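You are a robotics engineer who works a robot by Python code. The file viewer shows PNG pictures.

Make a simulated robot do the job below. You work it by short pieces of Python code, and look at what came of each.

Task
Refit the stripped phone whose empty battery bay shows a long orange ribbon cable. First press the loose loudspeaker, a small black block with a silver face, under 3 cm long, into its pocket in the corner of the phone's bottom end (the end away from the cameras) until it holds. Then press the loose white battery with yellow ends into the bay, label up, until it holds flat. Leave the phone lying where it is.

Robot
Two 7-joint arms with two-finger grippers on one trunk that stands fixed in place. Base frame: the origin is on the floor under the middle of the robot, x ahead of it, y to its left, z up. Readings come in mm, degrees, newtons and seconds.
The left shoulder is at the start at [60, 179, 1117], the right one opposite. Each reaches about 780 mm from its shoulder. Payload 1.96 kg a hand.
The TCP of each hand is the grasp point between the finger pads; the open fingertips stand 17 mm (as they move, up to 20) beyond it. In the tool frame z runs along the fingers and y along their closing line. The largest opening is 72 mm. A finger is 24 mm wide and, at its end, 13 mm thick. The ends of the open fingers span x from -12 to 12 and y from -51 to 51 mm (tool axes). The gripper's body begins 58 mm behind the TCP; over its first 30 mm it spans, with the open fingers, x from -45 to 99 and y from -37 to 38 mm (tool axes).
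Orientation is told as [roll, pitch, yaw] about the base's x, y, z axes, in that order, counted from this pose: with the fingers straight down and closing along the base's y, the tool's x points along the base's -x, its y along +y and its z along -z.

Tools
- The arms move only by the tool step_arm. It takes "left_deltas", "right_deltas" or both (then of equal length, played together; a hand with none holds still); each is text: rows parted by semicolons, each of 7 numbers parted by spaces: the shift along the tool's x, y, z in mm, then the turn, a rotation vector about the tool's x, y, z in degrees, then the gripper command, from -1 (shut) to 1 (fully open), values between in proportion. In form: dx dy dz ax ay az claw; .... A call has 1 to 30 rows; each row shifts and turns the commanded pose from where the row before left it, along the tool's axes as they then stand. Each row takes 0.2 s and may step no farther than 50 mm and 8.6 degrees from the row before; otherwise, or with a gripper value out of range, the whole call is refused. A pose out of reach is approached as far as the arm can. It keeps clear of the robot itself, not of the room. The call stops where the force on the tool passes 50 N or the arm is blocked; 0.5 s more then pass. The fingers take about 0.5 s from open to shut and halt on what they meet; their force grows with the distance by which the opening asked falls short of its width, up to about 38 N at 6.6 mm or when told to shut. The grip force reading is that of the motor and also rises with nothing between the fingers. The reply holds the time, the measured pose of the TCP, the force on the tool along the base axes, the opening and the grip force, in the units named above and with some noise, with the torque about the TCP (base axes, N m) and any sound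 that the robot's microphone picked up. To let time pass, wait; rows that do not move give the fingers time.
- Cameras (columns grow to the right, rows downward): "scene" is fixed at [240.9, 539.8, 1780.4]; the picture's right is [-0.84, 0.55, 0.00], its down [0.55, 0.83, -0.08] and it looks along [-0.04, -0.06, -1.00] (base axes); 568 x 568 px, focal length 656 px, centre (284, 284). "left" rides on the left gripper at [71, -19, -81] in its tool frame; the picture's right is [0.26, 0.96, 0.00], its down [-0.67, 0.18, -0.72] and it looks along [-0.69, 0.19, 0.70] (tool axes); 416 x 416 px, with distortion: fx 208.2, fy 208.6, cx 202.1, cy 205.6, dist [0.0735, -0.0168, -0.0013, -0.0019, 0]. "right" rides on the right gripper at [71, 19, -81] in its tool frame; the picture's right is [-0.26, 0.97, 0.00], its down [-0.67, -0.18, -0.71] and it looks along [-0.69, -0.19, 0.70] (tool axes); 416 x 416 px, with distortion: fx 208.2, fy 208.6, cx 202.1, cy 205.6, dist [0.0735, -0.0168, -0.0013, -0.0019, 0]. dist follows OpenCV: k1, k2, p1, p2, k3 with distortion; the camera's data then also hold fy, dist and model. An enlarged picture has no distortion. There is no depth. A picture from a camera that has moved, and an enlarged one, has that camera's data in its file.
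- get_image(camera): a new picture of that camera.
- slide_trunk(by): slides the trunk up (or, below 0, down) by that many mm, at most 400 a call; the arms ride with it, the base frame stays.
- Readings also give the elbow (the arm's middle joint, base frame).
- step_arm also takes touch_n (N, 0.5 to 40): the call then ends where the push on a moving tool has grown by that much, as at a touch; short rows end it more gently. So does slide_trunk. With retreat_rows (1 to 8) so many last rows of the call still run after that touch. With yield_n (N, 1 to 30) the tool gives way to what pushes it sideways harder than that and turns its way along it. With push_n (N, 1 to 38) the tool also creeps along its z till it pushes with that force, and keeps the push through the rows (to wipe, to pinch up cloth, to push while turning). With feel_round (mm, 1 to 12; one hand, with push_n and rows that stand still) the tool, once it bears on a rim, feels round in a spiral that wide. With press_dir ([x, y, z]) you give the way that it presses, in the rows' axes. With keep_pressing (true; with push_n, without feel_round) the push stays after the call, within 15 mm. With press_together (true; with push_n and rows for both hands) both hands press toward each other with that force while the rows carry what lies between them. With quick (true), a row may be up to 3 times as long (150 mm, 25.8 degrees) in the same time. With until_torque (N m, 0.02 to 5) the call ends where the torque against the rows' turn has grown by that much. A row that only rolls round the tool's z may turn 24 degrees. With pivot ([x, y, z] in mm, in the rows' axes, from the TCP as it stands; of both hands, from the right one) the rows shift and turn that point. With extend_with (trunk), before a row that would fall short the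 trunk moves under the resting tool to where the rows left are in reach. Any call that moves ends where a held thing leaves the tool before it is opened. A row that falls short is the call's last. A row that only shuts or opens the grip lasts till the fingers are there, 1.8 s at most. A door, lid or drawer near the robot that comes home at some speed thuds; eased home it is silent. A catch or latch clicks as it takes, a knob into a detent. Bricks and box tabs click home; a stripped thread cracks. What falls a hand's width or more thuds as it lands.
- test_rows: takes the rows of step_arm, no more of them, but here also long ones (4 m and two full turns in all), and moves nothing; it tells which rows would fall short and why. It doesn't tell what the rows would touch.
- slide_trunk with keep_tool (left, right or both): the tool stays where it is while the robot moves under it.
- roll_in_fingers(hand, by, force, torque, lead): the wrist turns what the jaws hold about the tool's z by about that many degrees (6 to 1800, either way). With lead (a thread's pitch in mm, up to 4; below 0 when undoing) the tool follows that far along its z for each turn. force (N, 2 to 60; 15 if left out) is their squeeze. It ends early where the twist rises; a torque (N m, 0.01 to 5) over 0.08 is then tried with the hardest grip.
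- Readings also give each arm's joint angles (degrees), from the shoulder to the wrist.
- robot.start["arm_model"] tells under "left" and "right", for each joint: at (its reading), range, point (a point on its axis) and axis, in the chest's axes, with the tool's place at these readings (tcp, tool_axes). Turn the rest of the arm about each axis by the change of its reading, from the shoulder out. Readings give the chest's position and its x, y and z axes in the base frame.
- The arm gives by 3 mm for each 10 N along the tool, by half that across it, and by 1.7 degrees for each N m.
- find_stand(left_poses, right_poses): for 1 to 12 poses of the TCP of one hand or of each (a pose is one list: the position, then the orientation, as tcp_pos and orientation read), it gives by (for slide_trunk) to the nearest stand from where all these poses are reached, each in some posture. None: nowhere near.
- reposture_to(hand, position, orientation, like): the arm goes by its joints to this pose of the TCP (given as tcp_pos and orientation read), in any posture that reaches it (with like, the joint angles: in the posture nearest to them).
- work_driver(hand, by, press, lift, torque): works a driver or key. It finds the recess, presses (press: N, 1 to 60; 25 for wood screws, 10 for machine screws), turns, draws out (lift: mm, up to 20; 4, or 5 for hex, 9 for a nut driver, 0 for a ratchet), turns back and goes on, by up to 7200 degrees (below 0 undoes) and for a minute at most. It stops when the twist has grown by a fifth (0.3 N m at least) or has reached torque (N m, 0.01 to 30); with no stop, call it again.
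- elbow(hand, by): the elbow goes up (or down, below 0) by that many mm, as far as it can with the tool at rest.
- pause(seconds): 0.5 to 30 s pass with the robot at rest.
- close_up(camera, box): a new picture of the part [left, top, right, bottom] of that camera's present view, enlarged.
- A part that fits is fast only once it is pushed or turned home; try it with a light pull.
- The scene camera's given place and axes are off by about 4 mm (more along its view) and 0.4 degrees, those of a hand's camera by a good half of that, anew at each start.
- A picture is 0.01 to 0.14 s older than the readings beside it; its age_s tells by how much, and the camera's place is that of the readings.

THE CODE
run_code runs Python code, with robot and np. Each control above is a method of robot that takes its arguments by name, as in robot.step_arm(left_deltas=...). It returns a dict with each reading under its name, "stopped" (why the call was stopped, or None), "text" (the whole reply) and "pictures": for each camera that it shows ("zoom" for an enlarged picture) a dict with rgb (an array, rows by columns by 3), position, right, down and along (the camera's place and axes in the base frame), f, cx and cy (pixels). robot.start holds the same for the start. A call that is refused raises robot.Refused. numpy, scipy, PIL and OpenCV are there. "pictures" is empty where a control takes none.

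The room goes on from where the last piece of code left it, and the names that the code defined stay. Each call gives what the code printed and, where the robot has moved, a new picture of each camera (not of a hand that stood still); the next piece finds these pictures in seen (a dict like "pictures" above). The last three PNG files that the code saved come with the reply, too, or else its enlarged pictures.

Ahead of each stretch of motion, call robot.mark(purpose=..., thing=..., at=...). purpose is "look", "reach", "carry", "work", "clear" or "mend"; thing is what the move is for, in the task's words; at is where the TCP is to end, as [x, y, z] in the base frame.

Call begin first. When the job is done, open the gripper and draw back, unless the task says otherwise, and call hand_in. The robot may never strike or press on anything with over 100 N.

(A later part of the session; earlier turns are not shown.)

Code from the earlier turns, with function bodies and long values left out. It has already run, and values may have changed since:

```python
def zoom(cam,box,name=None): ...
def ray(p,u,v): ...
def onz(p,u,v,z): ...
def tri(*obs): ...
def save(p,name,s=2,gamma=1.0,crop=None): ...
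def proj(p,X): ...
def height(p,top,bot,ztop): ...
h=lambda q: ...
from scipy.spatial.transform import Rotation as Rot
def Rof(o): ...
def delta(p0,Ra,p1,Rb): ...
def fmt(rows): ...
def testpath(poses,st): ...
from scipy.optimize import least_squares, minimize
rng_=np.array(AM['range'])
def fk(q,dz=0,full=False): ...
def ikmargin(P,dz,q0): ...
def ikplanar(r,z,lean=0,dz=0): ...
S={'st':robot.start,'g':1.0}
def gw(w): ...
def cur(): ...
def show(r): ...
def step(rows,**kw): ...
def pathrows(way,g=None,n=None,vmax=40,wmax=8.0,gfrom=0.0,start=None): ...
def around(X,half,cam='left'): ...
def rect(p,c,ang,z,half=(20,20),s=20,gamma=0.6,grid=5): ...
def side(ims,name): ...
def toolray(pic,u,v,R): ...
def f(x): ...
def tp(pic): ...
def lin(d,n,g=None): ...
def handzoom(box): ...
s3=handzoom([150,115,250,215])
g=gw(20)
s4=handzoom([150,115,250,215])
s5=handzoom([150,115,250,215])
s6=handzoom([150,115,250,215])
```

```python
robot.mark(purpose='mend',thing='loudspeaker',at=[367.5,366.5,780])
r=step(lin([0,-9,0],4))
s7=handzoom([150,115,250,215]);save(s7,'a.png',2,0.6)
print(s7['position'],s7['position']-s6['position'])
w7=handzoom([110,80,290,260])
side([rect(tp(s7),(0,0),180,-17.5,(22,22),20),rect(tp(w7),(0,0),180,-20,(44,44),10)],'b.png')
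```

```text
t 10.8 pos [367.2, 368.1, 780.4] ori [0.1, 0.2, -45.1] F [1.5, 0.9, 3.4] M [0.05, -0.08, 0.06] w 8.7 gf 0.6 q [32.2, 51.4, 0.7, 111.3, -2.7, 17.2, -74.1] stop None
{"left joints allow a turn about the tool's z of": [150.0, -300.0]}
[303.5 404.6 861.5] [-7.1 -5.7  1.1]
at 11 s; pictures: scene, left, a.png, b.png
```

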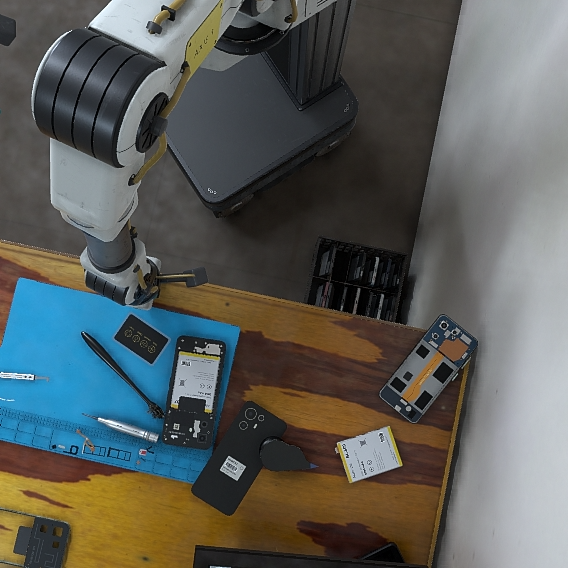

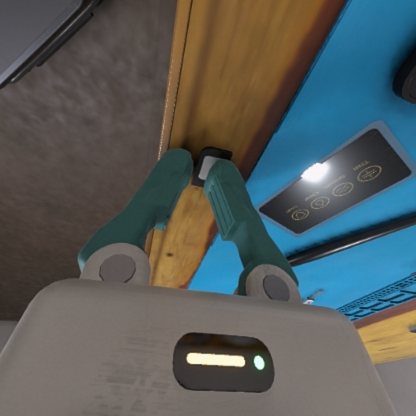

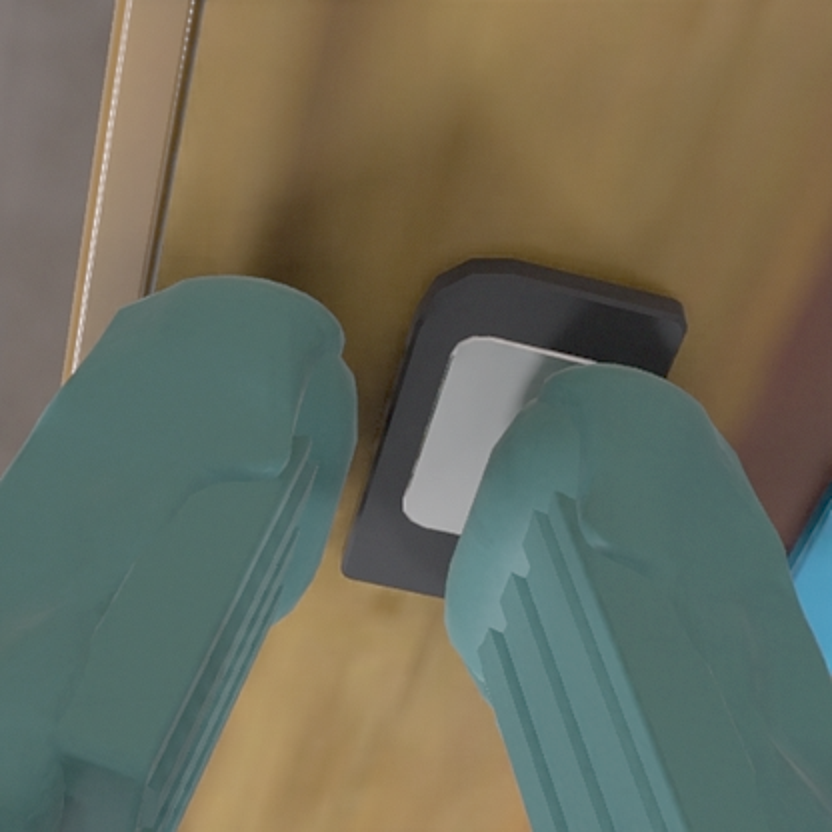

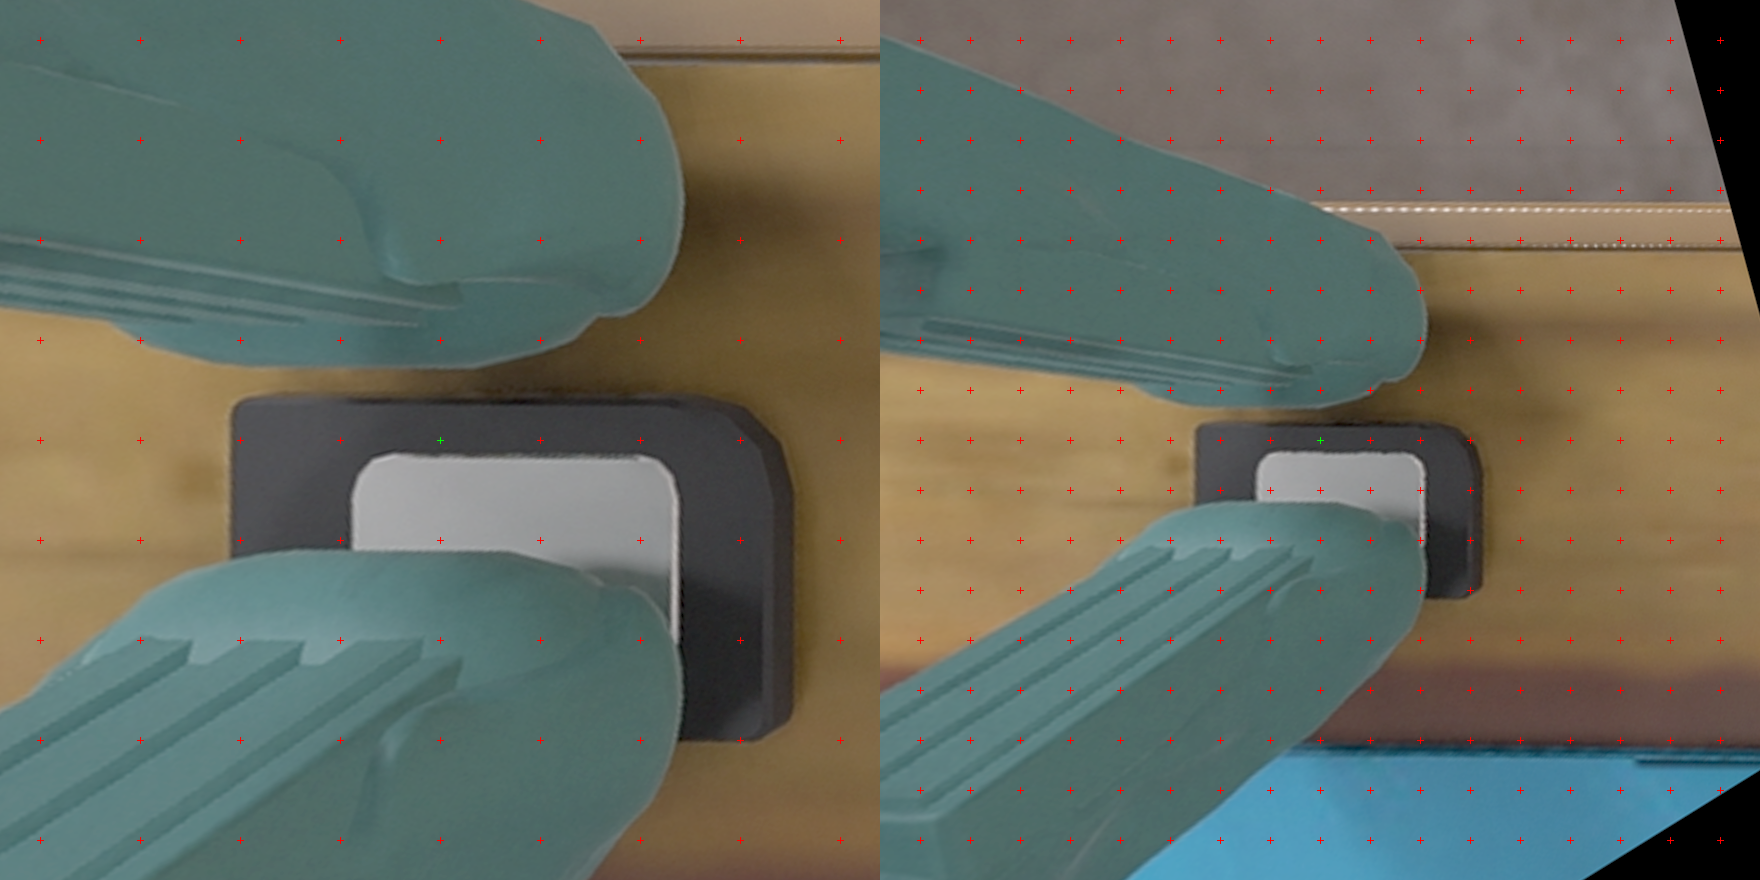

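```python
robot.mark(purpose='mend',thing='loudspeaker',at=[371,373,777])
g0=S['g'];g=gw(18.5)
r=step([[0,0,-3.5,0,0,0,g0],[0.4,2.6,-0.5,0,0,0,g],[0.6,4.0,0,0,0,0,g],[0,0,0.8,0,0,0,g]])
r=step([[0,0,0.8,0,0,0,g]]*12,touch_n=5)
s8=handzoom([150,115,250,215]);save(s8,'a.png',2,0.6)
print(s8['position'],s8['position']-s7['position'])
side([rect(tp(s8),(0,0),180,-16.5,(22,22),20)],'b.png')
```

```text
t 12.0 pos [372.0, 371.1, 782.4] ori [0.0, 0.2, -45.1] F [-0.3, -1.3, -0.1] M [0.04, 0.04, 0.0] w 18.7 gf 0.0 q [32.5, 51.6, 0.9, 109.8, -2.8, 18.5, -74.2] stop None
{"left joints allow a turn about the tool's z of": [150.0, -300.0]}
t 14.1 pos [371.1, 372.6, 779.8] ori [0.0, 0.1, -45.1] F [-0.1, 0.4, -0.8] M [0.0, -0.02, 0.01] w 18.7 gf 0.1 q [32.7, 52.2, 0.9, 109.7, -2.9, 18.1, -74.4] stop stopped in row 8 (left hand): the force on the tool changed by as much as was asked; the commanded pose now lies on the row's line, as far along as the tool got
{"left joints allow a turn about the tool's z of": [150.0, -300.0], 'stopped in row 8 (left hand)': "the force on the tool changed by as much as was asked; the commanded pose now lies on the row's line, as far along as the tool got"}
[307.7 410.5 858.8] [ 4.2  5.9 -2.7]
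at 14 s; pictures: scene, left, a.png, b.png
```

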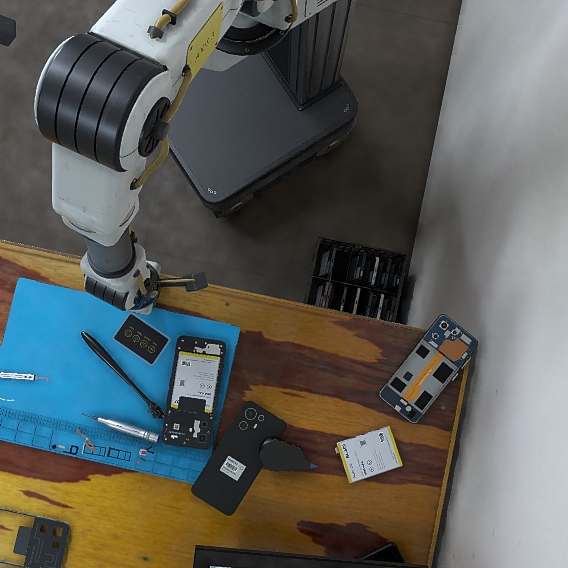

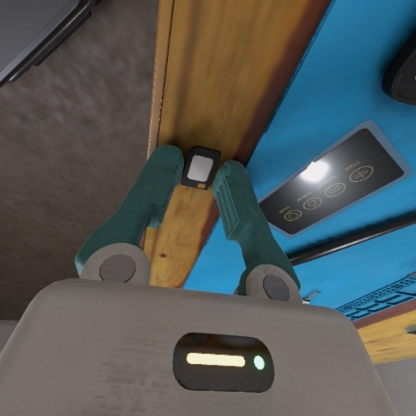

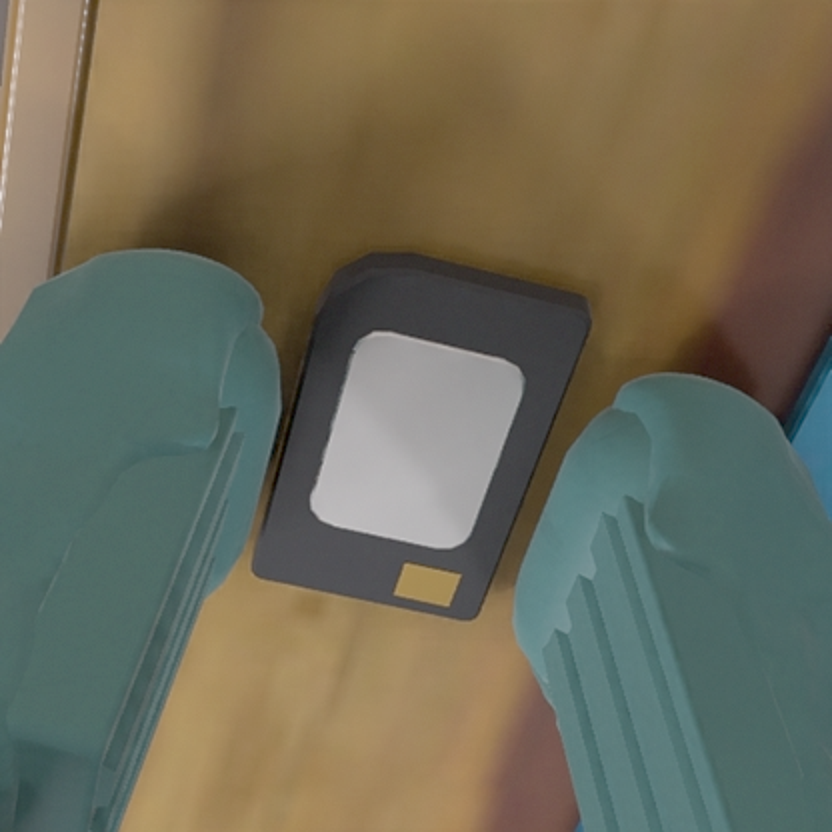

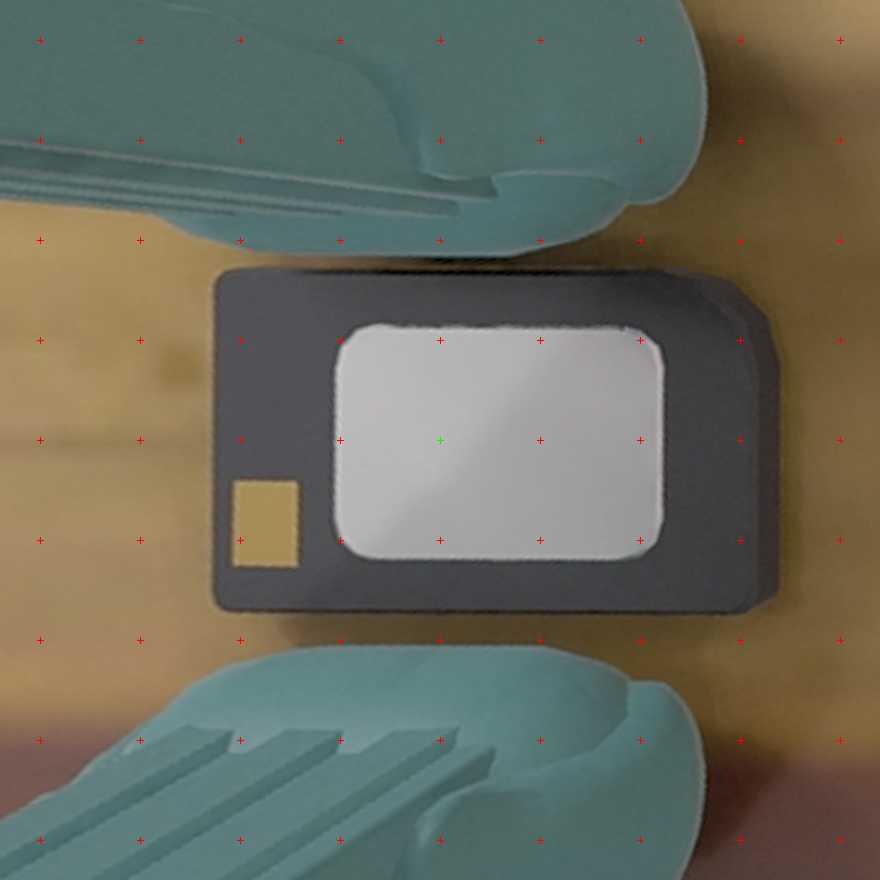

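```python
r=step([[0,0,2.0,0,0,0,S['g']],[0,0,1.0,0,0,0,gw(8.5)],[0,0,0,0,0,0,gw(8.5)],[0,0,0,0,0,0,gw(8.5)]])
s9=handzoom([150,115,250,215]);save(s9,'a.png',2,0.6)
print(s9['position'],s9['position']-s8['position'])
side([rect(tp(s9),(0,0),180,-16,(22,22),20)],'b.png')
```

```text
t 16.0 pos [371.0, 372.0, 779.9] ori [0.1, 0.2, -45.1] F [-0.2, 0.0, 1.4] M [0.04, 0.01, 0.0] w 9.5 gf 0.0 q [32.5, 51.9, 0.9, 109.8, -2.9, 18.2, -74.2] stop stopped in row 4 (left hand): the held thing left the tool; the commanded pose is now the measured one
{"left joints allow a turn about the tool's z of": [150.0, -300.0], 'stopped in row 4 (left hand)': 'the held thing left the tool; the commanded pose is now the measured one'}
[306.5 408.3 860.7] [-1.2 -2.2  1.9]
at 16 s; pictures: scene, left, a.png, b.png
```

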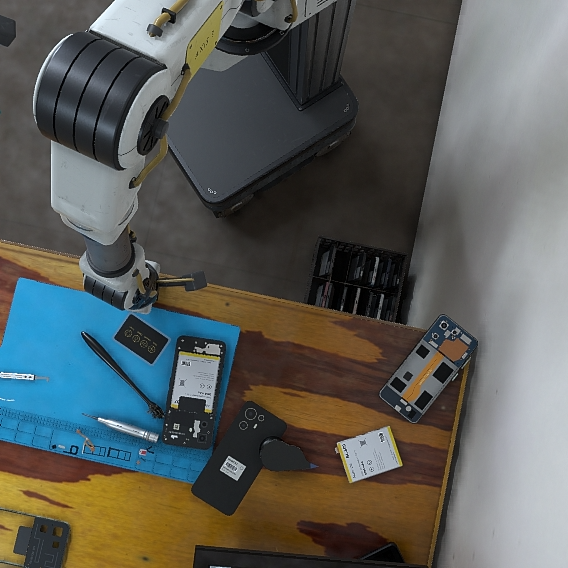

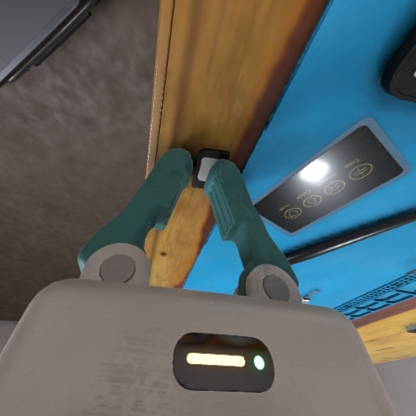

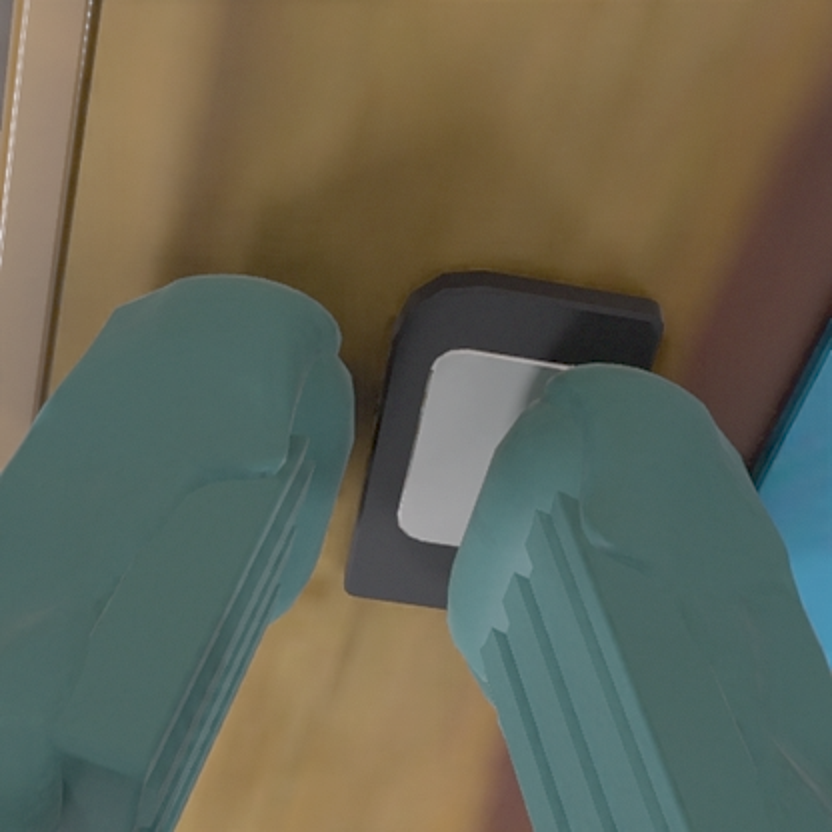

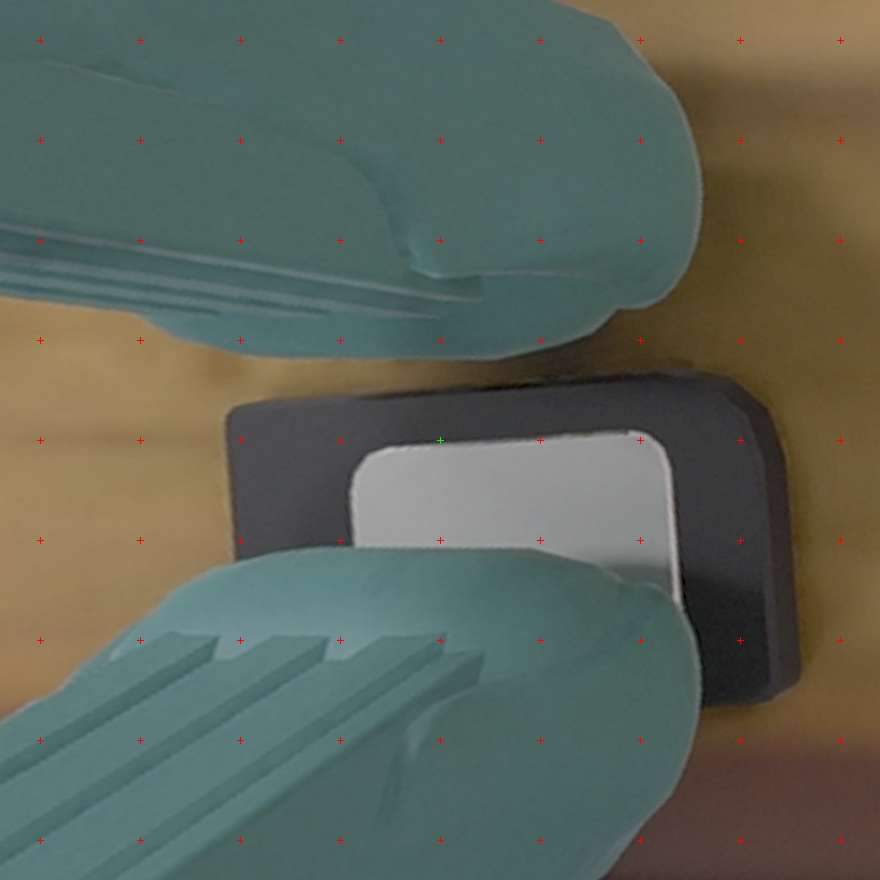

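```python
robot.mark(purpose='mend',thing='loudspeaker',at=[373,376,778])
g0=S['g'];g=gw(18.5)
r=step([[0,-1.5,0.6,0,0,0,g0],[0,-2,0,0,0,0,g0],[0,0,-3.3,0,0,0,g0],[0.2,2.6,-0.5,0,0,-2,g],[0.3,3.4,0,0,0,-2,g],[0,0,1.5,0,0,0,g]])
r=step([[0,0,0.8,0,0,0,g]]*12,touch_n=4)
s10=handzoom([150,115,250,215])
side([rect(tp(s10),(0,0),180,-16.5,(22,22),20)],'b.png')
```

```text
t 17.3 pos [371.1, 374.1, 783.6] ori [0.0, 0.2, -41.1] F [0.1, -0.1, -0.6] M [0.0, 0.01, -0.01] w 18.1 gf 0.1 q [32.4, 51.7, 0.4, 109.8, -1.5, 18.5, -71.9] stop None
{"left joints allow a turn about the tool's z of": [150.0, -300.0]}
t 18.9 pos [371.3, 374.3, 779.3] ori [-0.1, 0.2, -41.0] F [0.2, 0.7, 0.8] M [0.02, 0.03, 0.01] w 18.1 gf 0.1 q [32.3, 52.3, 0.4, 109.3, -1.5, 18.4, -71.7] stop stopped in row 5 (left hand): the force on the tool changed by as much as was asked; the commanded pose now lies on the row's line, as far along as the tool got
{"left joints allow a turn about the tool's z of": [150.0, -300.0], 'stopped in row 5 (left hand)': "the force on the tool changed by as much as was asked; the commanded pose now lies on the row's line, as far along as the tool got"}
at 19 s; pictures: scene, left, b.png
```

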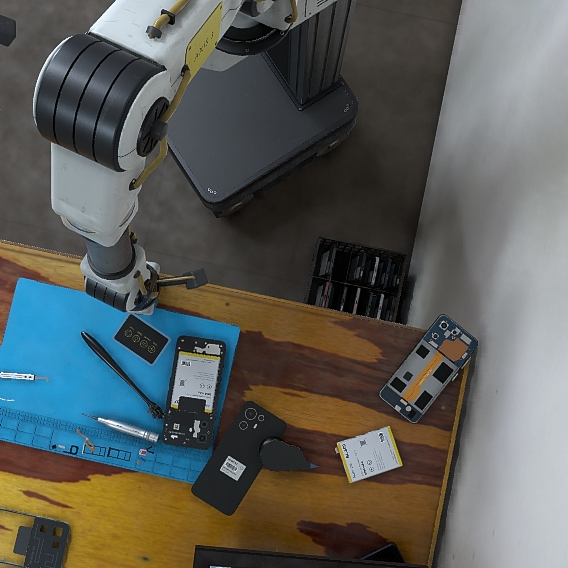

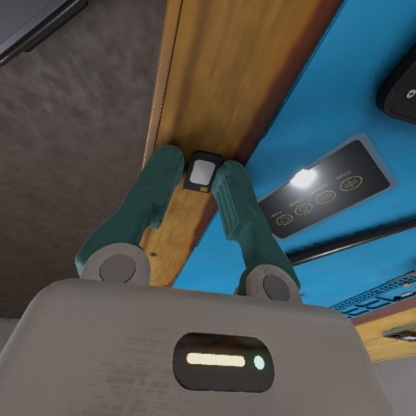

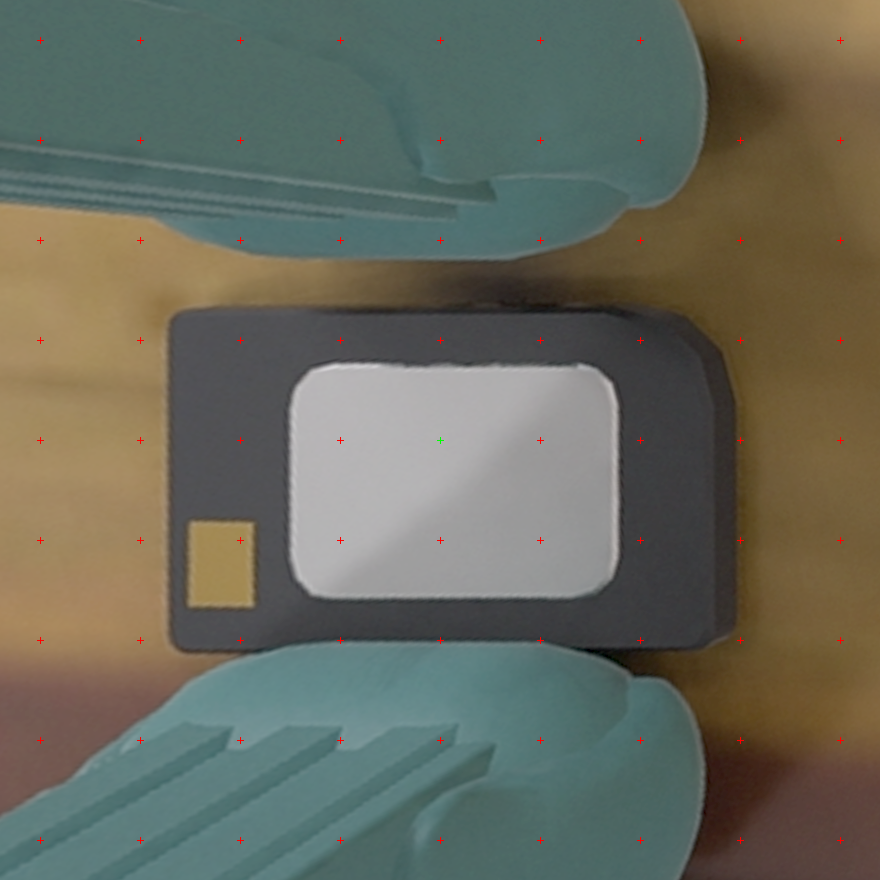

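```python
r=step([[0,0.3,1.5,0,0,0,S['g']],[0,0,0.8,0,0,0,gw(12.7)],[0,0,0,0,0,0,gw(12.7)],[0,0,0,0,0,0,gw(12.7)]])
s11=handzoom([150,115,250,215])
side([rect(tp(s11),(0,0),180,-16,(22,22),20)],'b.png')
```

```text
t 20.2 pos [371.8, 374.0, 778.9] ori [0.4, 0.3, -41.1] F [-1.2, 1.0, 2.6] M [0.03, -0.01, 0.04] w 12.4 gf 1.6 q [31.9, 52.3, 0.1, 109.4, -1.6, 17.8, -71.4] stop None
{"left joints allow a turn about the tool's z of": [150.0, -300.0]}
at 20 s; pictures: scene, left, b.png
```

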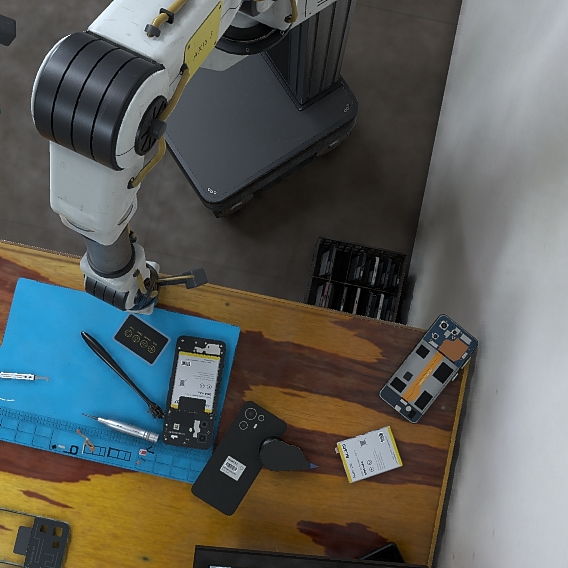

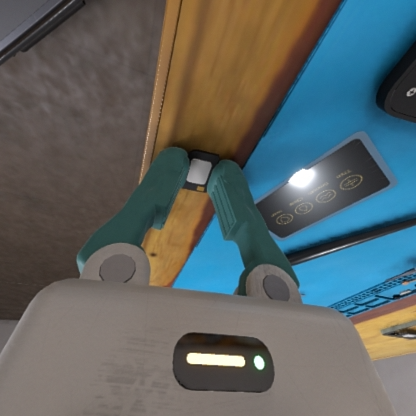

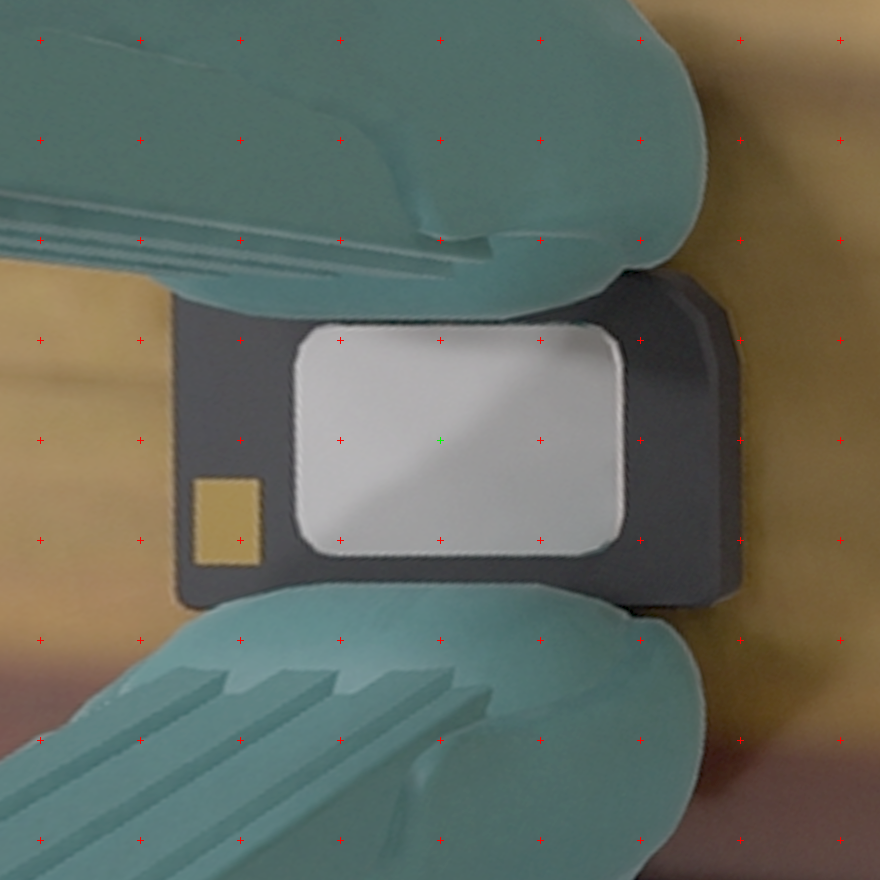

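```python
robot.mark(purpose='carry',thing='loudspeaker',at=[372,374,785])
r=step(lin([0,0,-7],3))
s12=handzoom([150,115,250,215])
side([rect(tp(s12),(0,0),180,-16,(22,22),20)],'b.png')
```

```text
t 21.1 pos [372.4, 374.7, 784.2] ori [0.4, 0.3, -41.1] F [-0.2, -0.9, -0.4] M [-0.03, 0.01, 0.01] w 12.1 gf 0.0 q [32.1, 51.4, 0.2, 109.9, -1.6, 18.3, -71.5] stop None
{"left joints allow a turn about the tool's z of": [150.0, -300.0]}
at 21 s; pictures: scene, left, b.png
```

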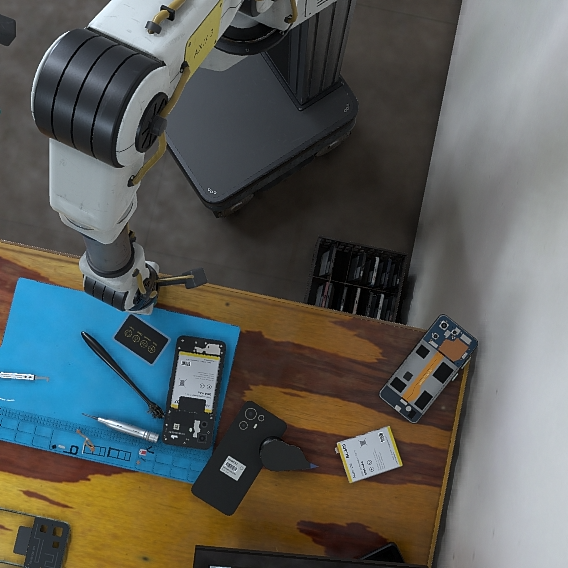

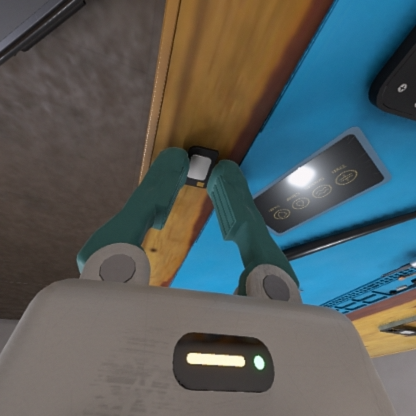

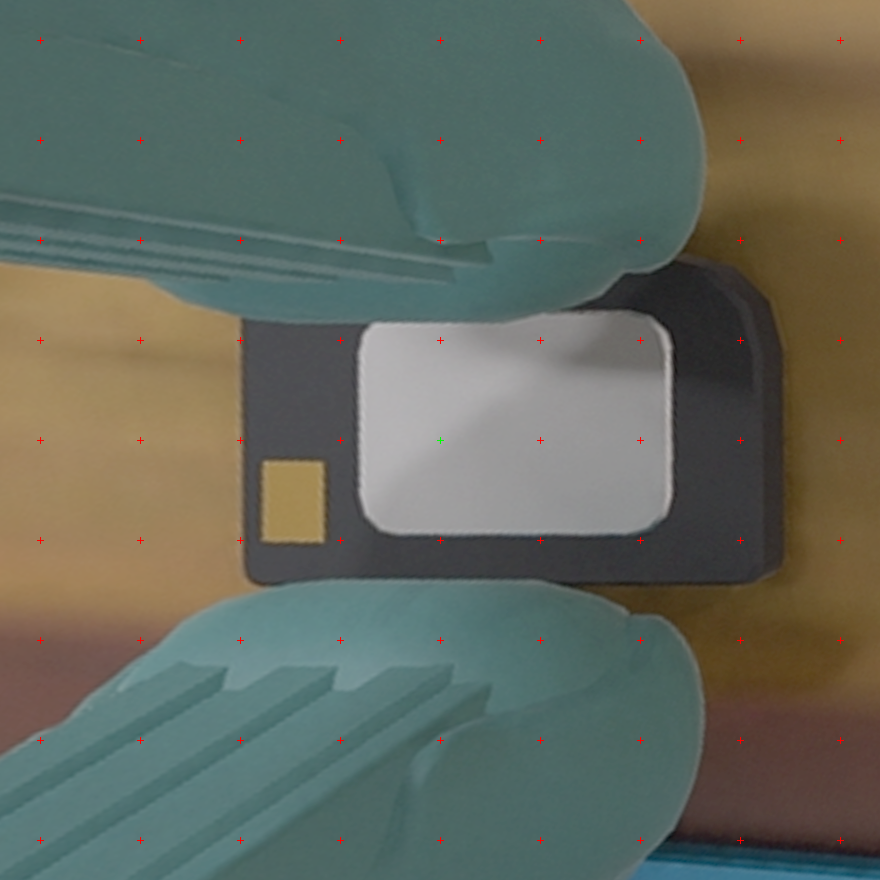

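```python
def ik(P,q0,dz=0):
    Rt=Rof(P[3:]);q0=np.clip(q0,rng_[:,0]+3.1,rng_[:,1]-3.1)
    def f(q):
        p,R=fk(q,dz);return np.r_[(p-P[:3]),3*Rot.from_matrix(Rt.T@R).as_rotvec(degrees=True),0.01*q[2]]
    s=least_squares(f,q0,bounds=(rng_[:,0]+3,rng_[:,1]-3));return s.x,np.abs(s.fun[:6]).max()
def allik(P,dz=0):
    out=[]
    for j5 in [-120,-40,40,120]:
        for j6 in [-50,30]:
            for j7 in [-120,0,120]:
                q,e=ik(np.array(P,float),np.array([60,60,0,100,j5,j6,j7.]),dz)
                if e<0.5 and not any(np.abs(q-o).max()<8 for o in out): out.append(q)
    return np.array(out).round(0)
for P in [[369,377,778,0,57,139],[369,372,778,0,57,180],[369,372,778,0,57,225],[158,708,783,0,57,287.5]]:
    print(P);print(allik(P))
t1=handzoom([155,138,200,183]);save(t1,'a.png',2,0.6)
t2=handzoom([200,150,245,195]);save(t2,'b.png',2,0.6)
t3=zoom('scene',[70,220,220,370]);save(t3,'c.png',1.5,0.7)
```

```text
Traceback (most recent call last):
  File "code27", line 12
    q,e=ik(np.array(P,float),np.array([60,60,0,100,j5,j6,j7.]),dz)
                                                            ^
SyntaxError: invalid syntax
at 21 s; pictures: none, as the robot has not moved
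```

```python
def ik(P,q0,dz=0):
    P=np.array(P,float);Rt=Rof(P[3:]);q0=np.clip(q0,rng_[:,0]+3.1,rng_[:,1]-3.1)
    def f(q):
        p,R=fk(q,dz);return np.r_[(p-P[:3]),3*Rot.from_matrix(Rt.T@R).as_rotvec(degrees=True),0.01*q[2]]
    s=least_squares(f,q0,bounds=(rng_[:,0]+3,rng_[:,1]-3),max_nfev=80);return s.x,np.abs(s.fun[:6]).max()
def allik(P,dz=0):
    out=[]
    for j5 in [-120,-40,40,120]:
        for j6 in [-50,30]:
            for j7 in [-120,0,120]:
                q,e=ik(P,np.array([60,60,0,100,j5,j6,j7],float),dz)
                if e<0.5 and not any(np.abs(q-o).max()<8 for o in out): out.append(q)
    return np.array(out).round(0)
for P in [[369,377,778,0,57,139],[369,372,778,0,57,180],[369,372,778,0,57,225],[158,708,783,0,57,287.5]]:
    print(P);print(allik(P))
t1=handzoom([155,138,200,183]);save(t1,'a.png',2,0.6)
t2=handzoom([200,150,245,195]);save(t2,'b.png',2,0.6)
t3=zoom('scene',[70,220,220,370]);save(t3,'c.png',1.5,0.7)
```

```text
[369, 377, 778, 0, 57, 139]
[[  68.   70.   11.  100. -116.  -51. -164.]
 [  78.   73.   21.  100. -128.  -44. -158.]
 [  89.   78.   32.  100.   32.   37.   34.]
 [  31.   75.  -27.  100.  -82.  -82. -169.]
 [  82.   74.   25.  100.   46.   42.   26.]
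 [  58.   69.    1.  100. -106.  -59. -167.]
 [  67.   70.   10.  100.   65.   52.   16.]
 [  22.   81.  -37.  100.  -73.  -92. -167.]
 [ 107.   94.   51.  100.  161.  -35. -109.]]
[369, 372, 778, 0, 57, 180]
[[  23.   72.  -22.  123.  -37.  -79. -169.]
 [  65.   67.   10.  123.  -51.  -55.  164.]
 [   5.   81.  -35.  123.  -26.  -89. -154.]
 [  73.   69.   17.  123.  -53.  -49.  159.]
 [ 114.   94.   44.  123.  -34.  -17.  103.]
 [  93.   77.   30.  123.  -53.  -35.  143.]
 [  80.   71.   22.  123.  126.   44.  -27.]
 [  69.   68.   13.  123.  128.   52.  -18.]]
[369, 372, 778, 0, 57, 225]
[[  16.   67.   -4.  128.   21.  -69. -169.]
 [ -28.   82.  -33.  128. -153.   52.   53.]
 [  51.   72.   20.  128.   11.  -77.  162.]
 [  -2.   70.  -17.  128.   25.  -63. -153.]
 [  43.   69.   14.  128.   14.  -76.  169.]]
[158, 708, 783, 0, 57, 287.5]
[[  40.   81.  -35.   88.   57.  -21. -169.]
 [  64.   72.   -5.   88. -128.   40.  -15.]
 [  43.   79.  -30.   88. -123.   24.    6.]
 [  69.   72.    0.   88.   51.  -43.  162.]
 [  56.   74.  -15.   88. -125.   34.   -8.]
 [  79.   73.   12.   88.   46.  -49.  154.]
 [  21.  102.  -61.   88.  161.    8.  118.]]
at 21 s; pictures: a.png, b.png, c.png
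```

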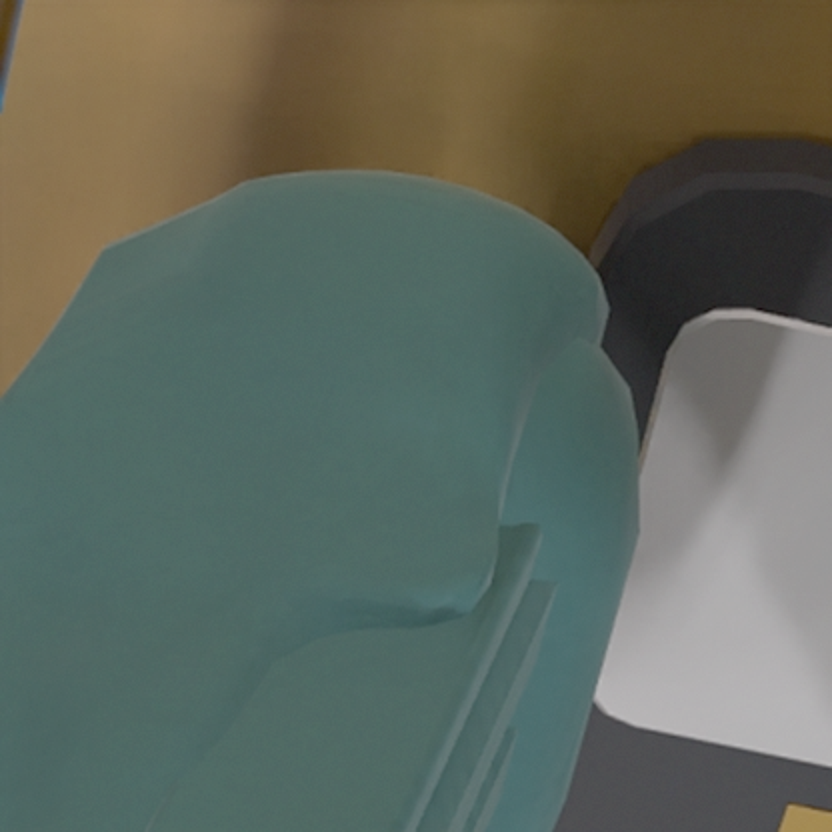

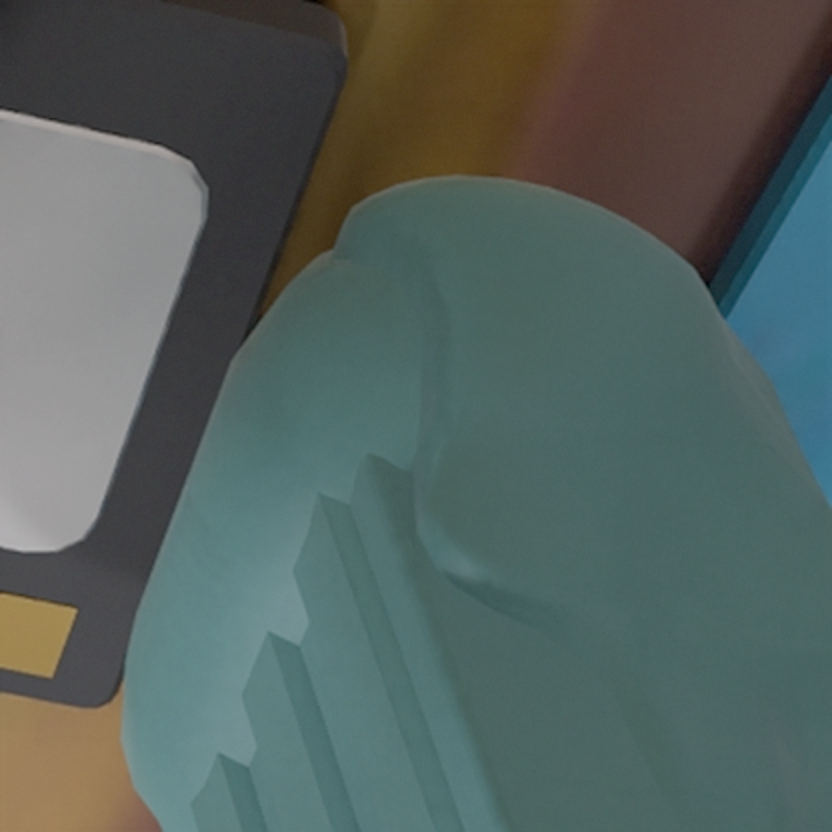

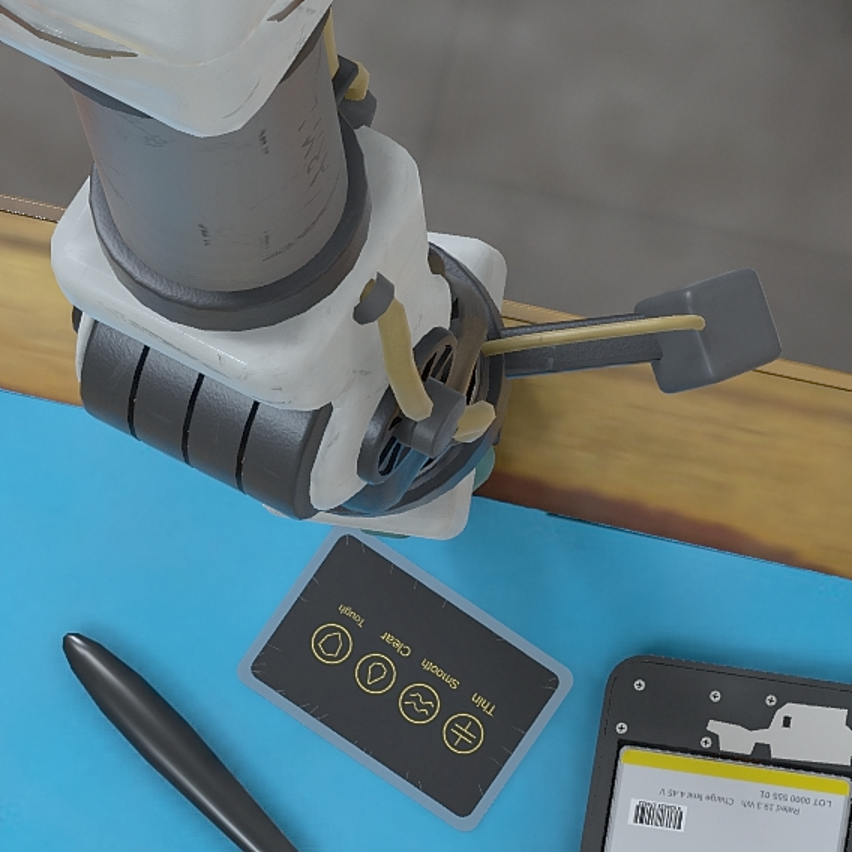

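```python
robot.mark(purpose='mend',thing='loudspeaker',at=[372,374,778])
g=gw(17)
r=step([[0,0,0.5,0,0,0,g],[0,0,2,0,0,0,g],[0,0,2.5,0,0,0,g],[0,0,2,0,0,0,g],[0,0,1.0,0,0,0,gw(11.2)],[0,0,0,0,0,0,gw(11.2)],[0,0,0,0,0,0,gw(11.2)]])
s13=handzoom([150,115,250,215])
side([rect(tp(s13),(0,0),180,-16,(22,22),20)],'b.png')
```

```text
t 23.3 pos [373.4, 375.0, 778.4] ori [0.2, 0.3, -41.1] F [-1.7, -1.6, 8.5] M [-0.02, 0.0, -0.02] w 12.1 gf 3.7 q [32.1, 52.6, 0.3, 109.0, -1.7, 18.2, -71.4] stop None
{"left joints allow a turn about the tool's z of": [150.0, -300.0]}
at 23 s; pictures: scene, left, b.png
```

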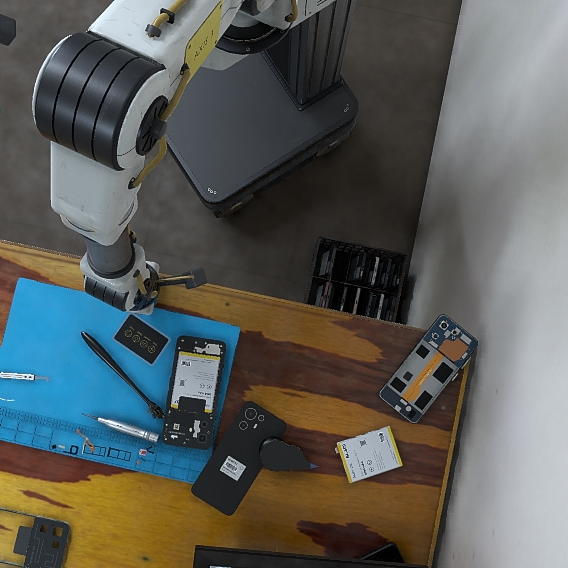

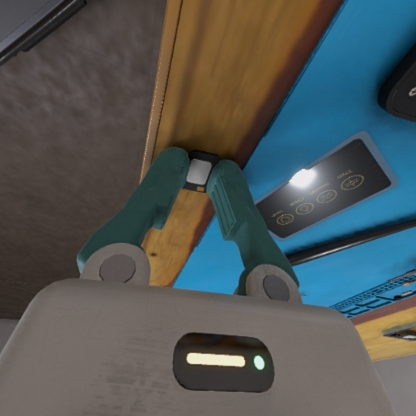

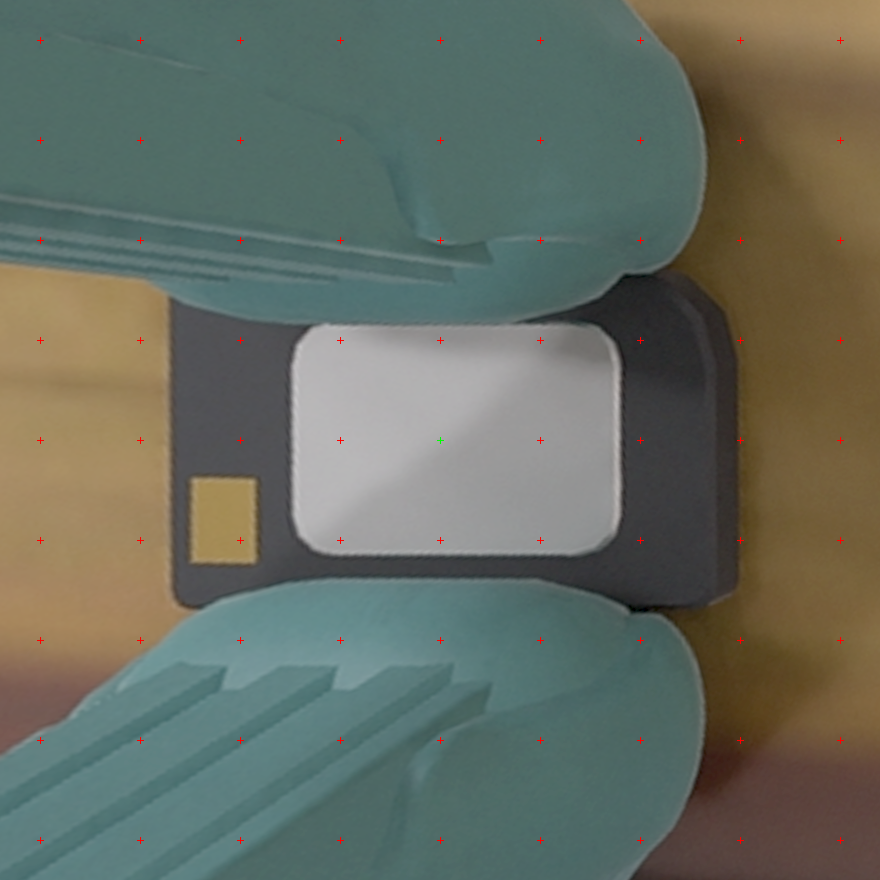

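```python
robot.mark(purpose='carry',thing='loudspeaker',at=[373,375,784])
r=step(lin([0,0,-8],4))
s14=handzoom([150,115,250,215])
side([rect(tp(s14),(0,0),180,-16,(22,22),20)],'b.png')
```

```text
t 24.5 pos [372.7, 376.2, 783.7] ori [0.2, 0.1, -41.0] F [0.1, -0.2, -0.3] M [0.04, -0.03, 0.0] w 11.2 gf 0.0 q [32.4, 51.5, 0.3, 109.7, -1.8, 18.6, -71.6] stop stopped in row 4 (left hand): the held thing left the tool; the commanded pose is now the measured one
{"left joints allow a turn about the tool's z of": [150.0, -300.0], 'stopped in row 4 (left hand)': 'the held thing left the tool; the commanded pose is now the measured one'}
at 24 s; pictures: scene, left, b.png
```

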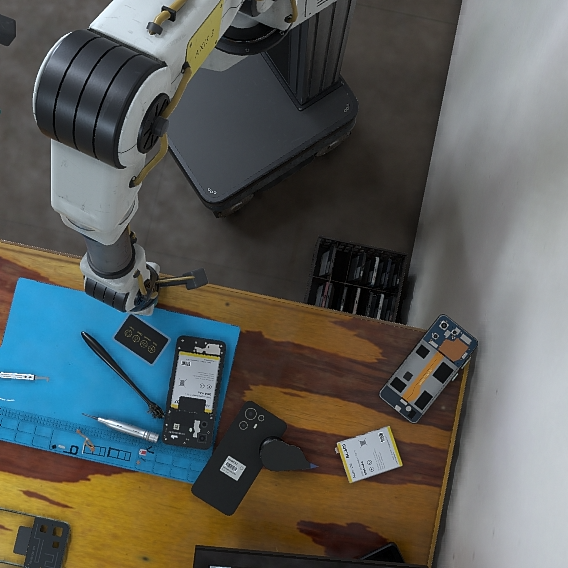

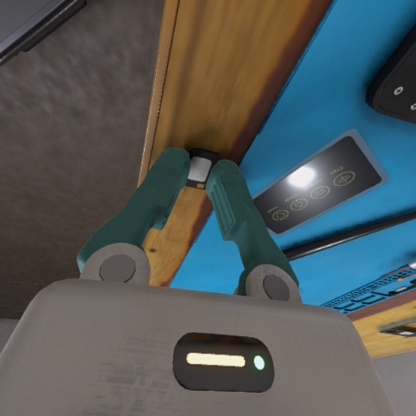

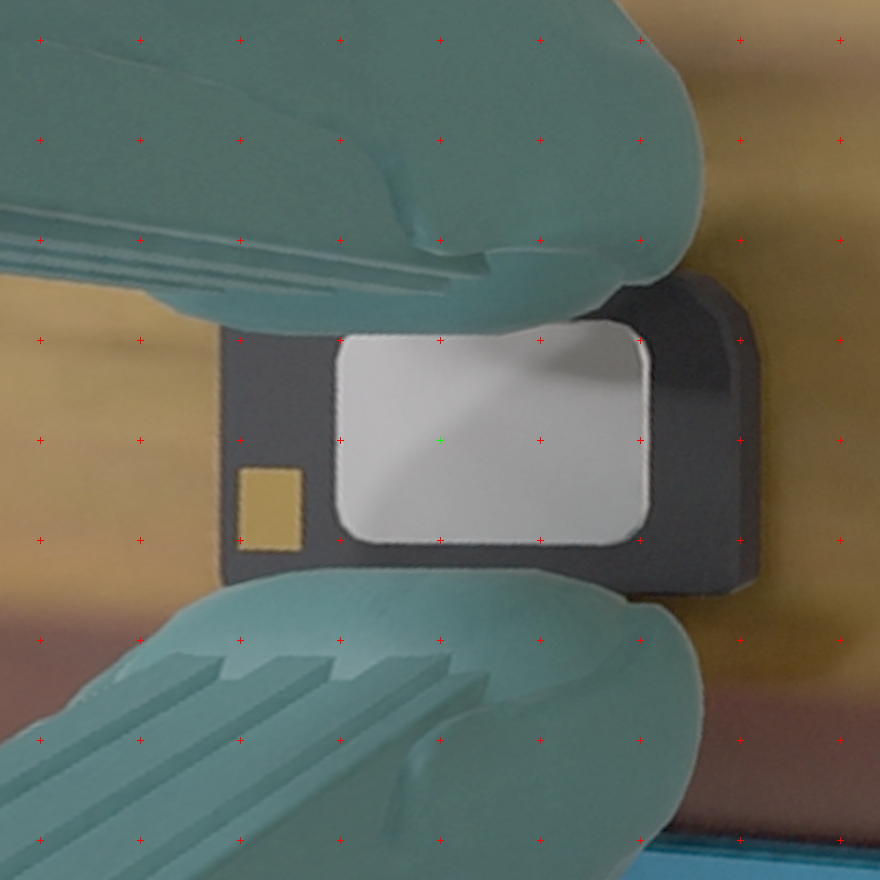

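```python
from scipy.spatial.transform import Slerp
def ease(N):
    v=np.minimum(1,np.minimum(np.arange(N)+.7,np.arange(N)[::-1]+.5)/2.5);return np.r_[0,np.cumsum(v)]/v.sum()
def jpath(p0,Ra,q0,p1,Rb,q1,N,bump,g):
    """turn as the joints would, shift on a raised line"""
    u=ease(N);E0=Rot.from_matrix(fk(q0)[1].T@Ra);E1=Rot.from_matrix(fk(q1)[1].T@Rb);sl=Slerp([0,1],Rot.concatenate([E0,E1]))
    Ps=[p0+(p1-p0)*k+np.array(bump)*np.sin(np.pi*min(k,1))**0.8 for k in u];Rs=[fk(q0+(q1-q0)*k)[1]@sl(min(k,1)).as_matrix() for k in u]
    rows=[np.r_[delta(Ps[i],Rs[i],Ps[i+1],Rs[i+1]),g] for i in range(N)];A=np.array(rows)
    print('max',np.linalg.norm(A[:,:3],axis=1).max(),np.linalg.norm(A[:,3:6],axis=1).max());return rows
p,R=cur();q0=np.array(S['st']['left_joint angles'])
PA=[369,378,800,0,57,139];qA,e=ik(PA,np.array([78,73,21,100,52,44,22.]));print(qA,e)
rowsA=jpath(p,R,q0,np.array(PA[:3],float),Rof(PA[3:]),qA,26,[0,0,30],gw(22))
print(robot.test_rows(left_deltas=fmt(rowsA+[np.r_[Rof(PA[3:]).T@[0,0,-22],0,0,0,0]]))['text'])
PB=[160,703,815,0,57,287.5];qB,e=ik(PB,np.array([75,73,8,88,48,-46,157.]));print(qB,e)
ra=jpath(p,R,q0,np.array(PA[:3],float),Rof(PA[3:]),qA,12,[0,0,30],0)
rb=jpath(np.array(PA[:3],float),Rof(PA[3:]),qA,np.array(PB[:3],float),Rof(PB[3:]),qB,16,[20,20,15],0)
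print(robot.test_rows(left_deltas=fmt(ra+rb+[np.r_[Rof(PB[3:]).T@[0,0,-32],0,0,0,0]]))['text'])
```

```text
[ 68.12  65.65  10.6  103.04  64.02  52.    17.55] 0.00047873841179858073
max 5.041419174407432 7.882397618735542
every row is in reach
[ 68.43  65.51   0.    93.73  51.79 -42.25 160.6 ] 4.547473508864641e-13
max 9.769803224620622 19.13237308803294
max 30.298214335471055 12.554237097038659
every row is in reach
at 24 s; pictures: scene
```

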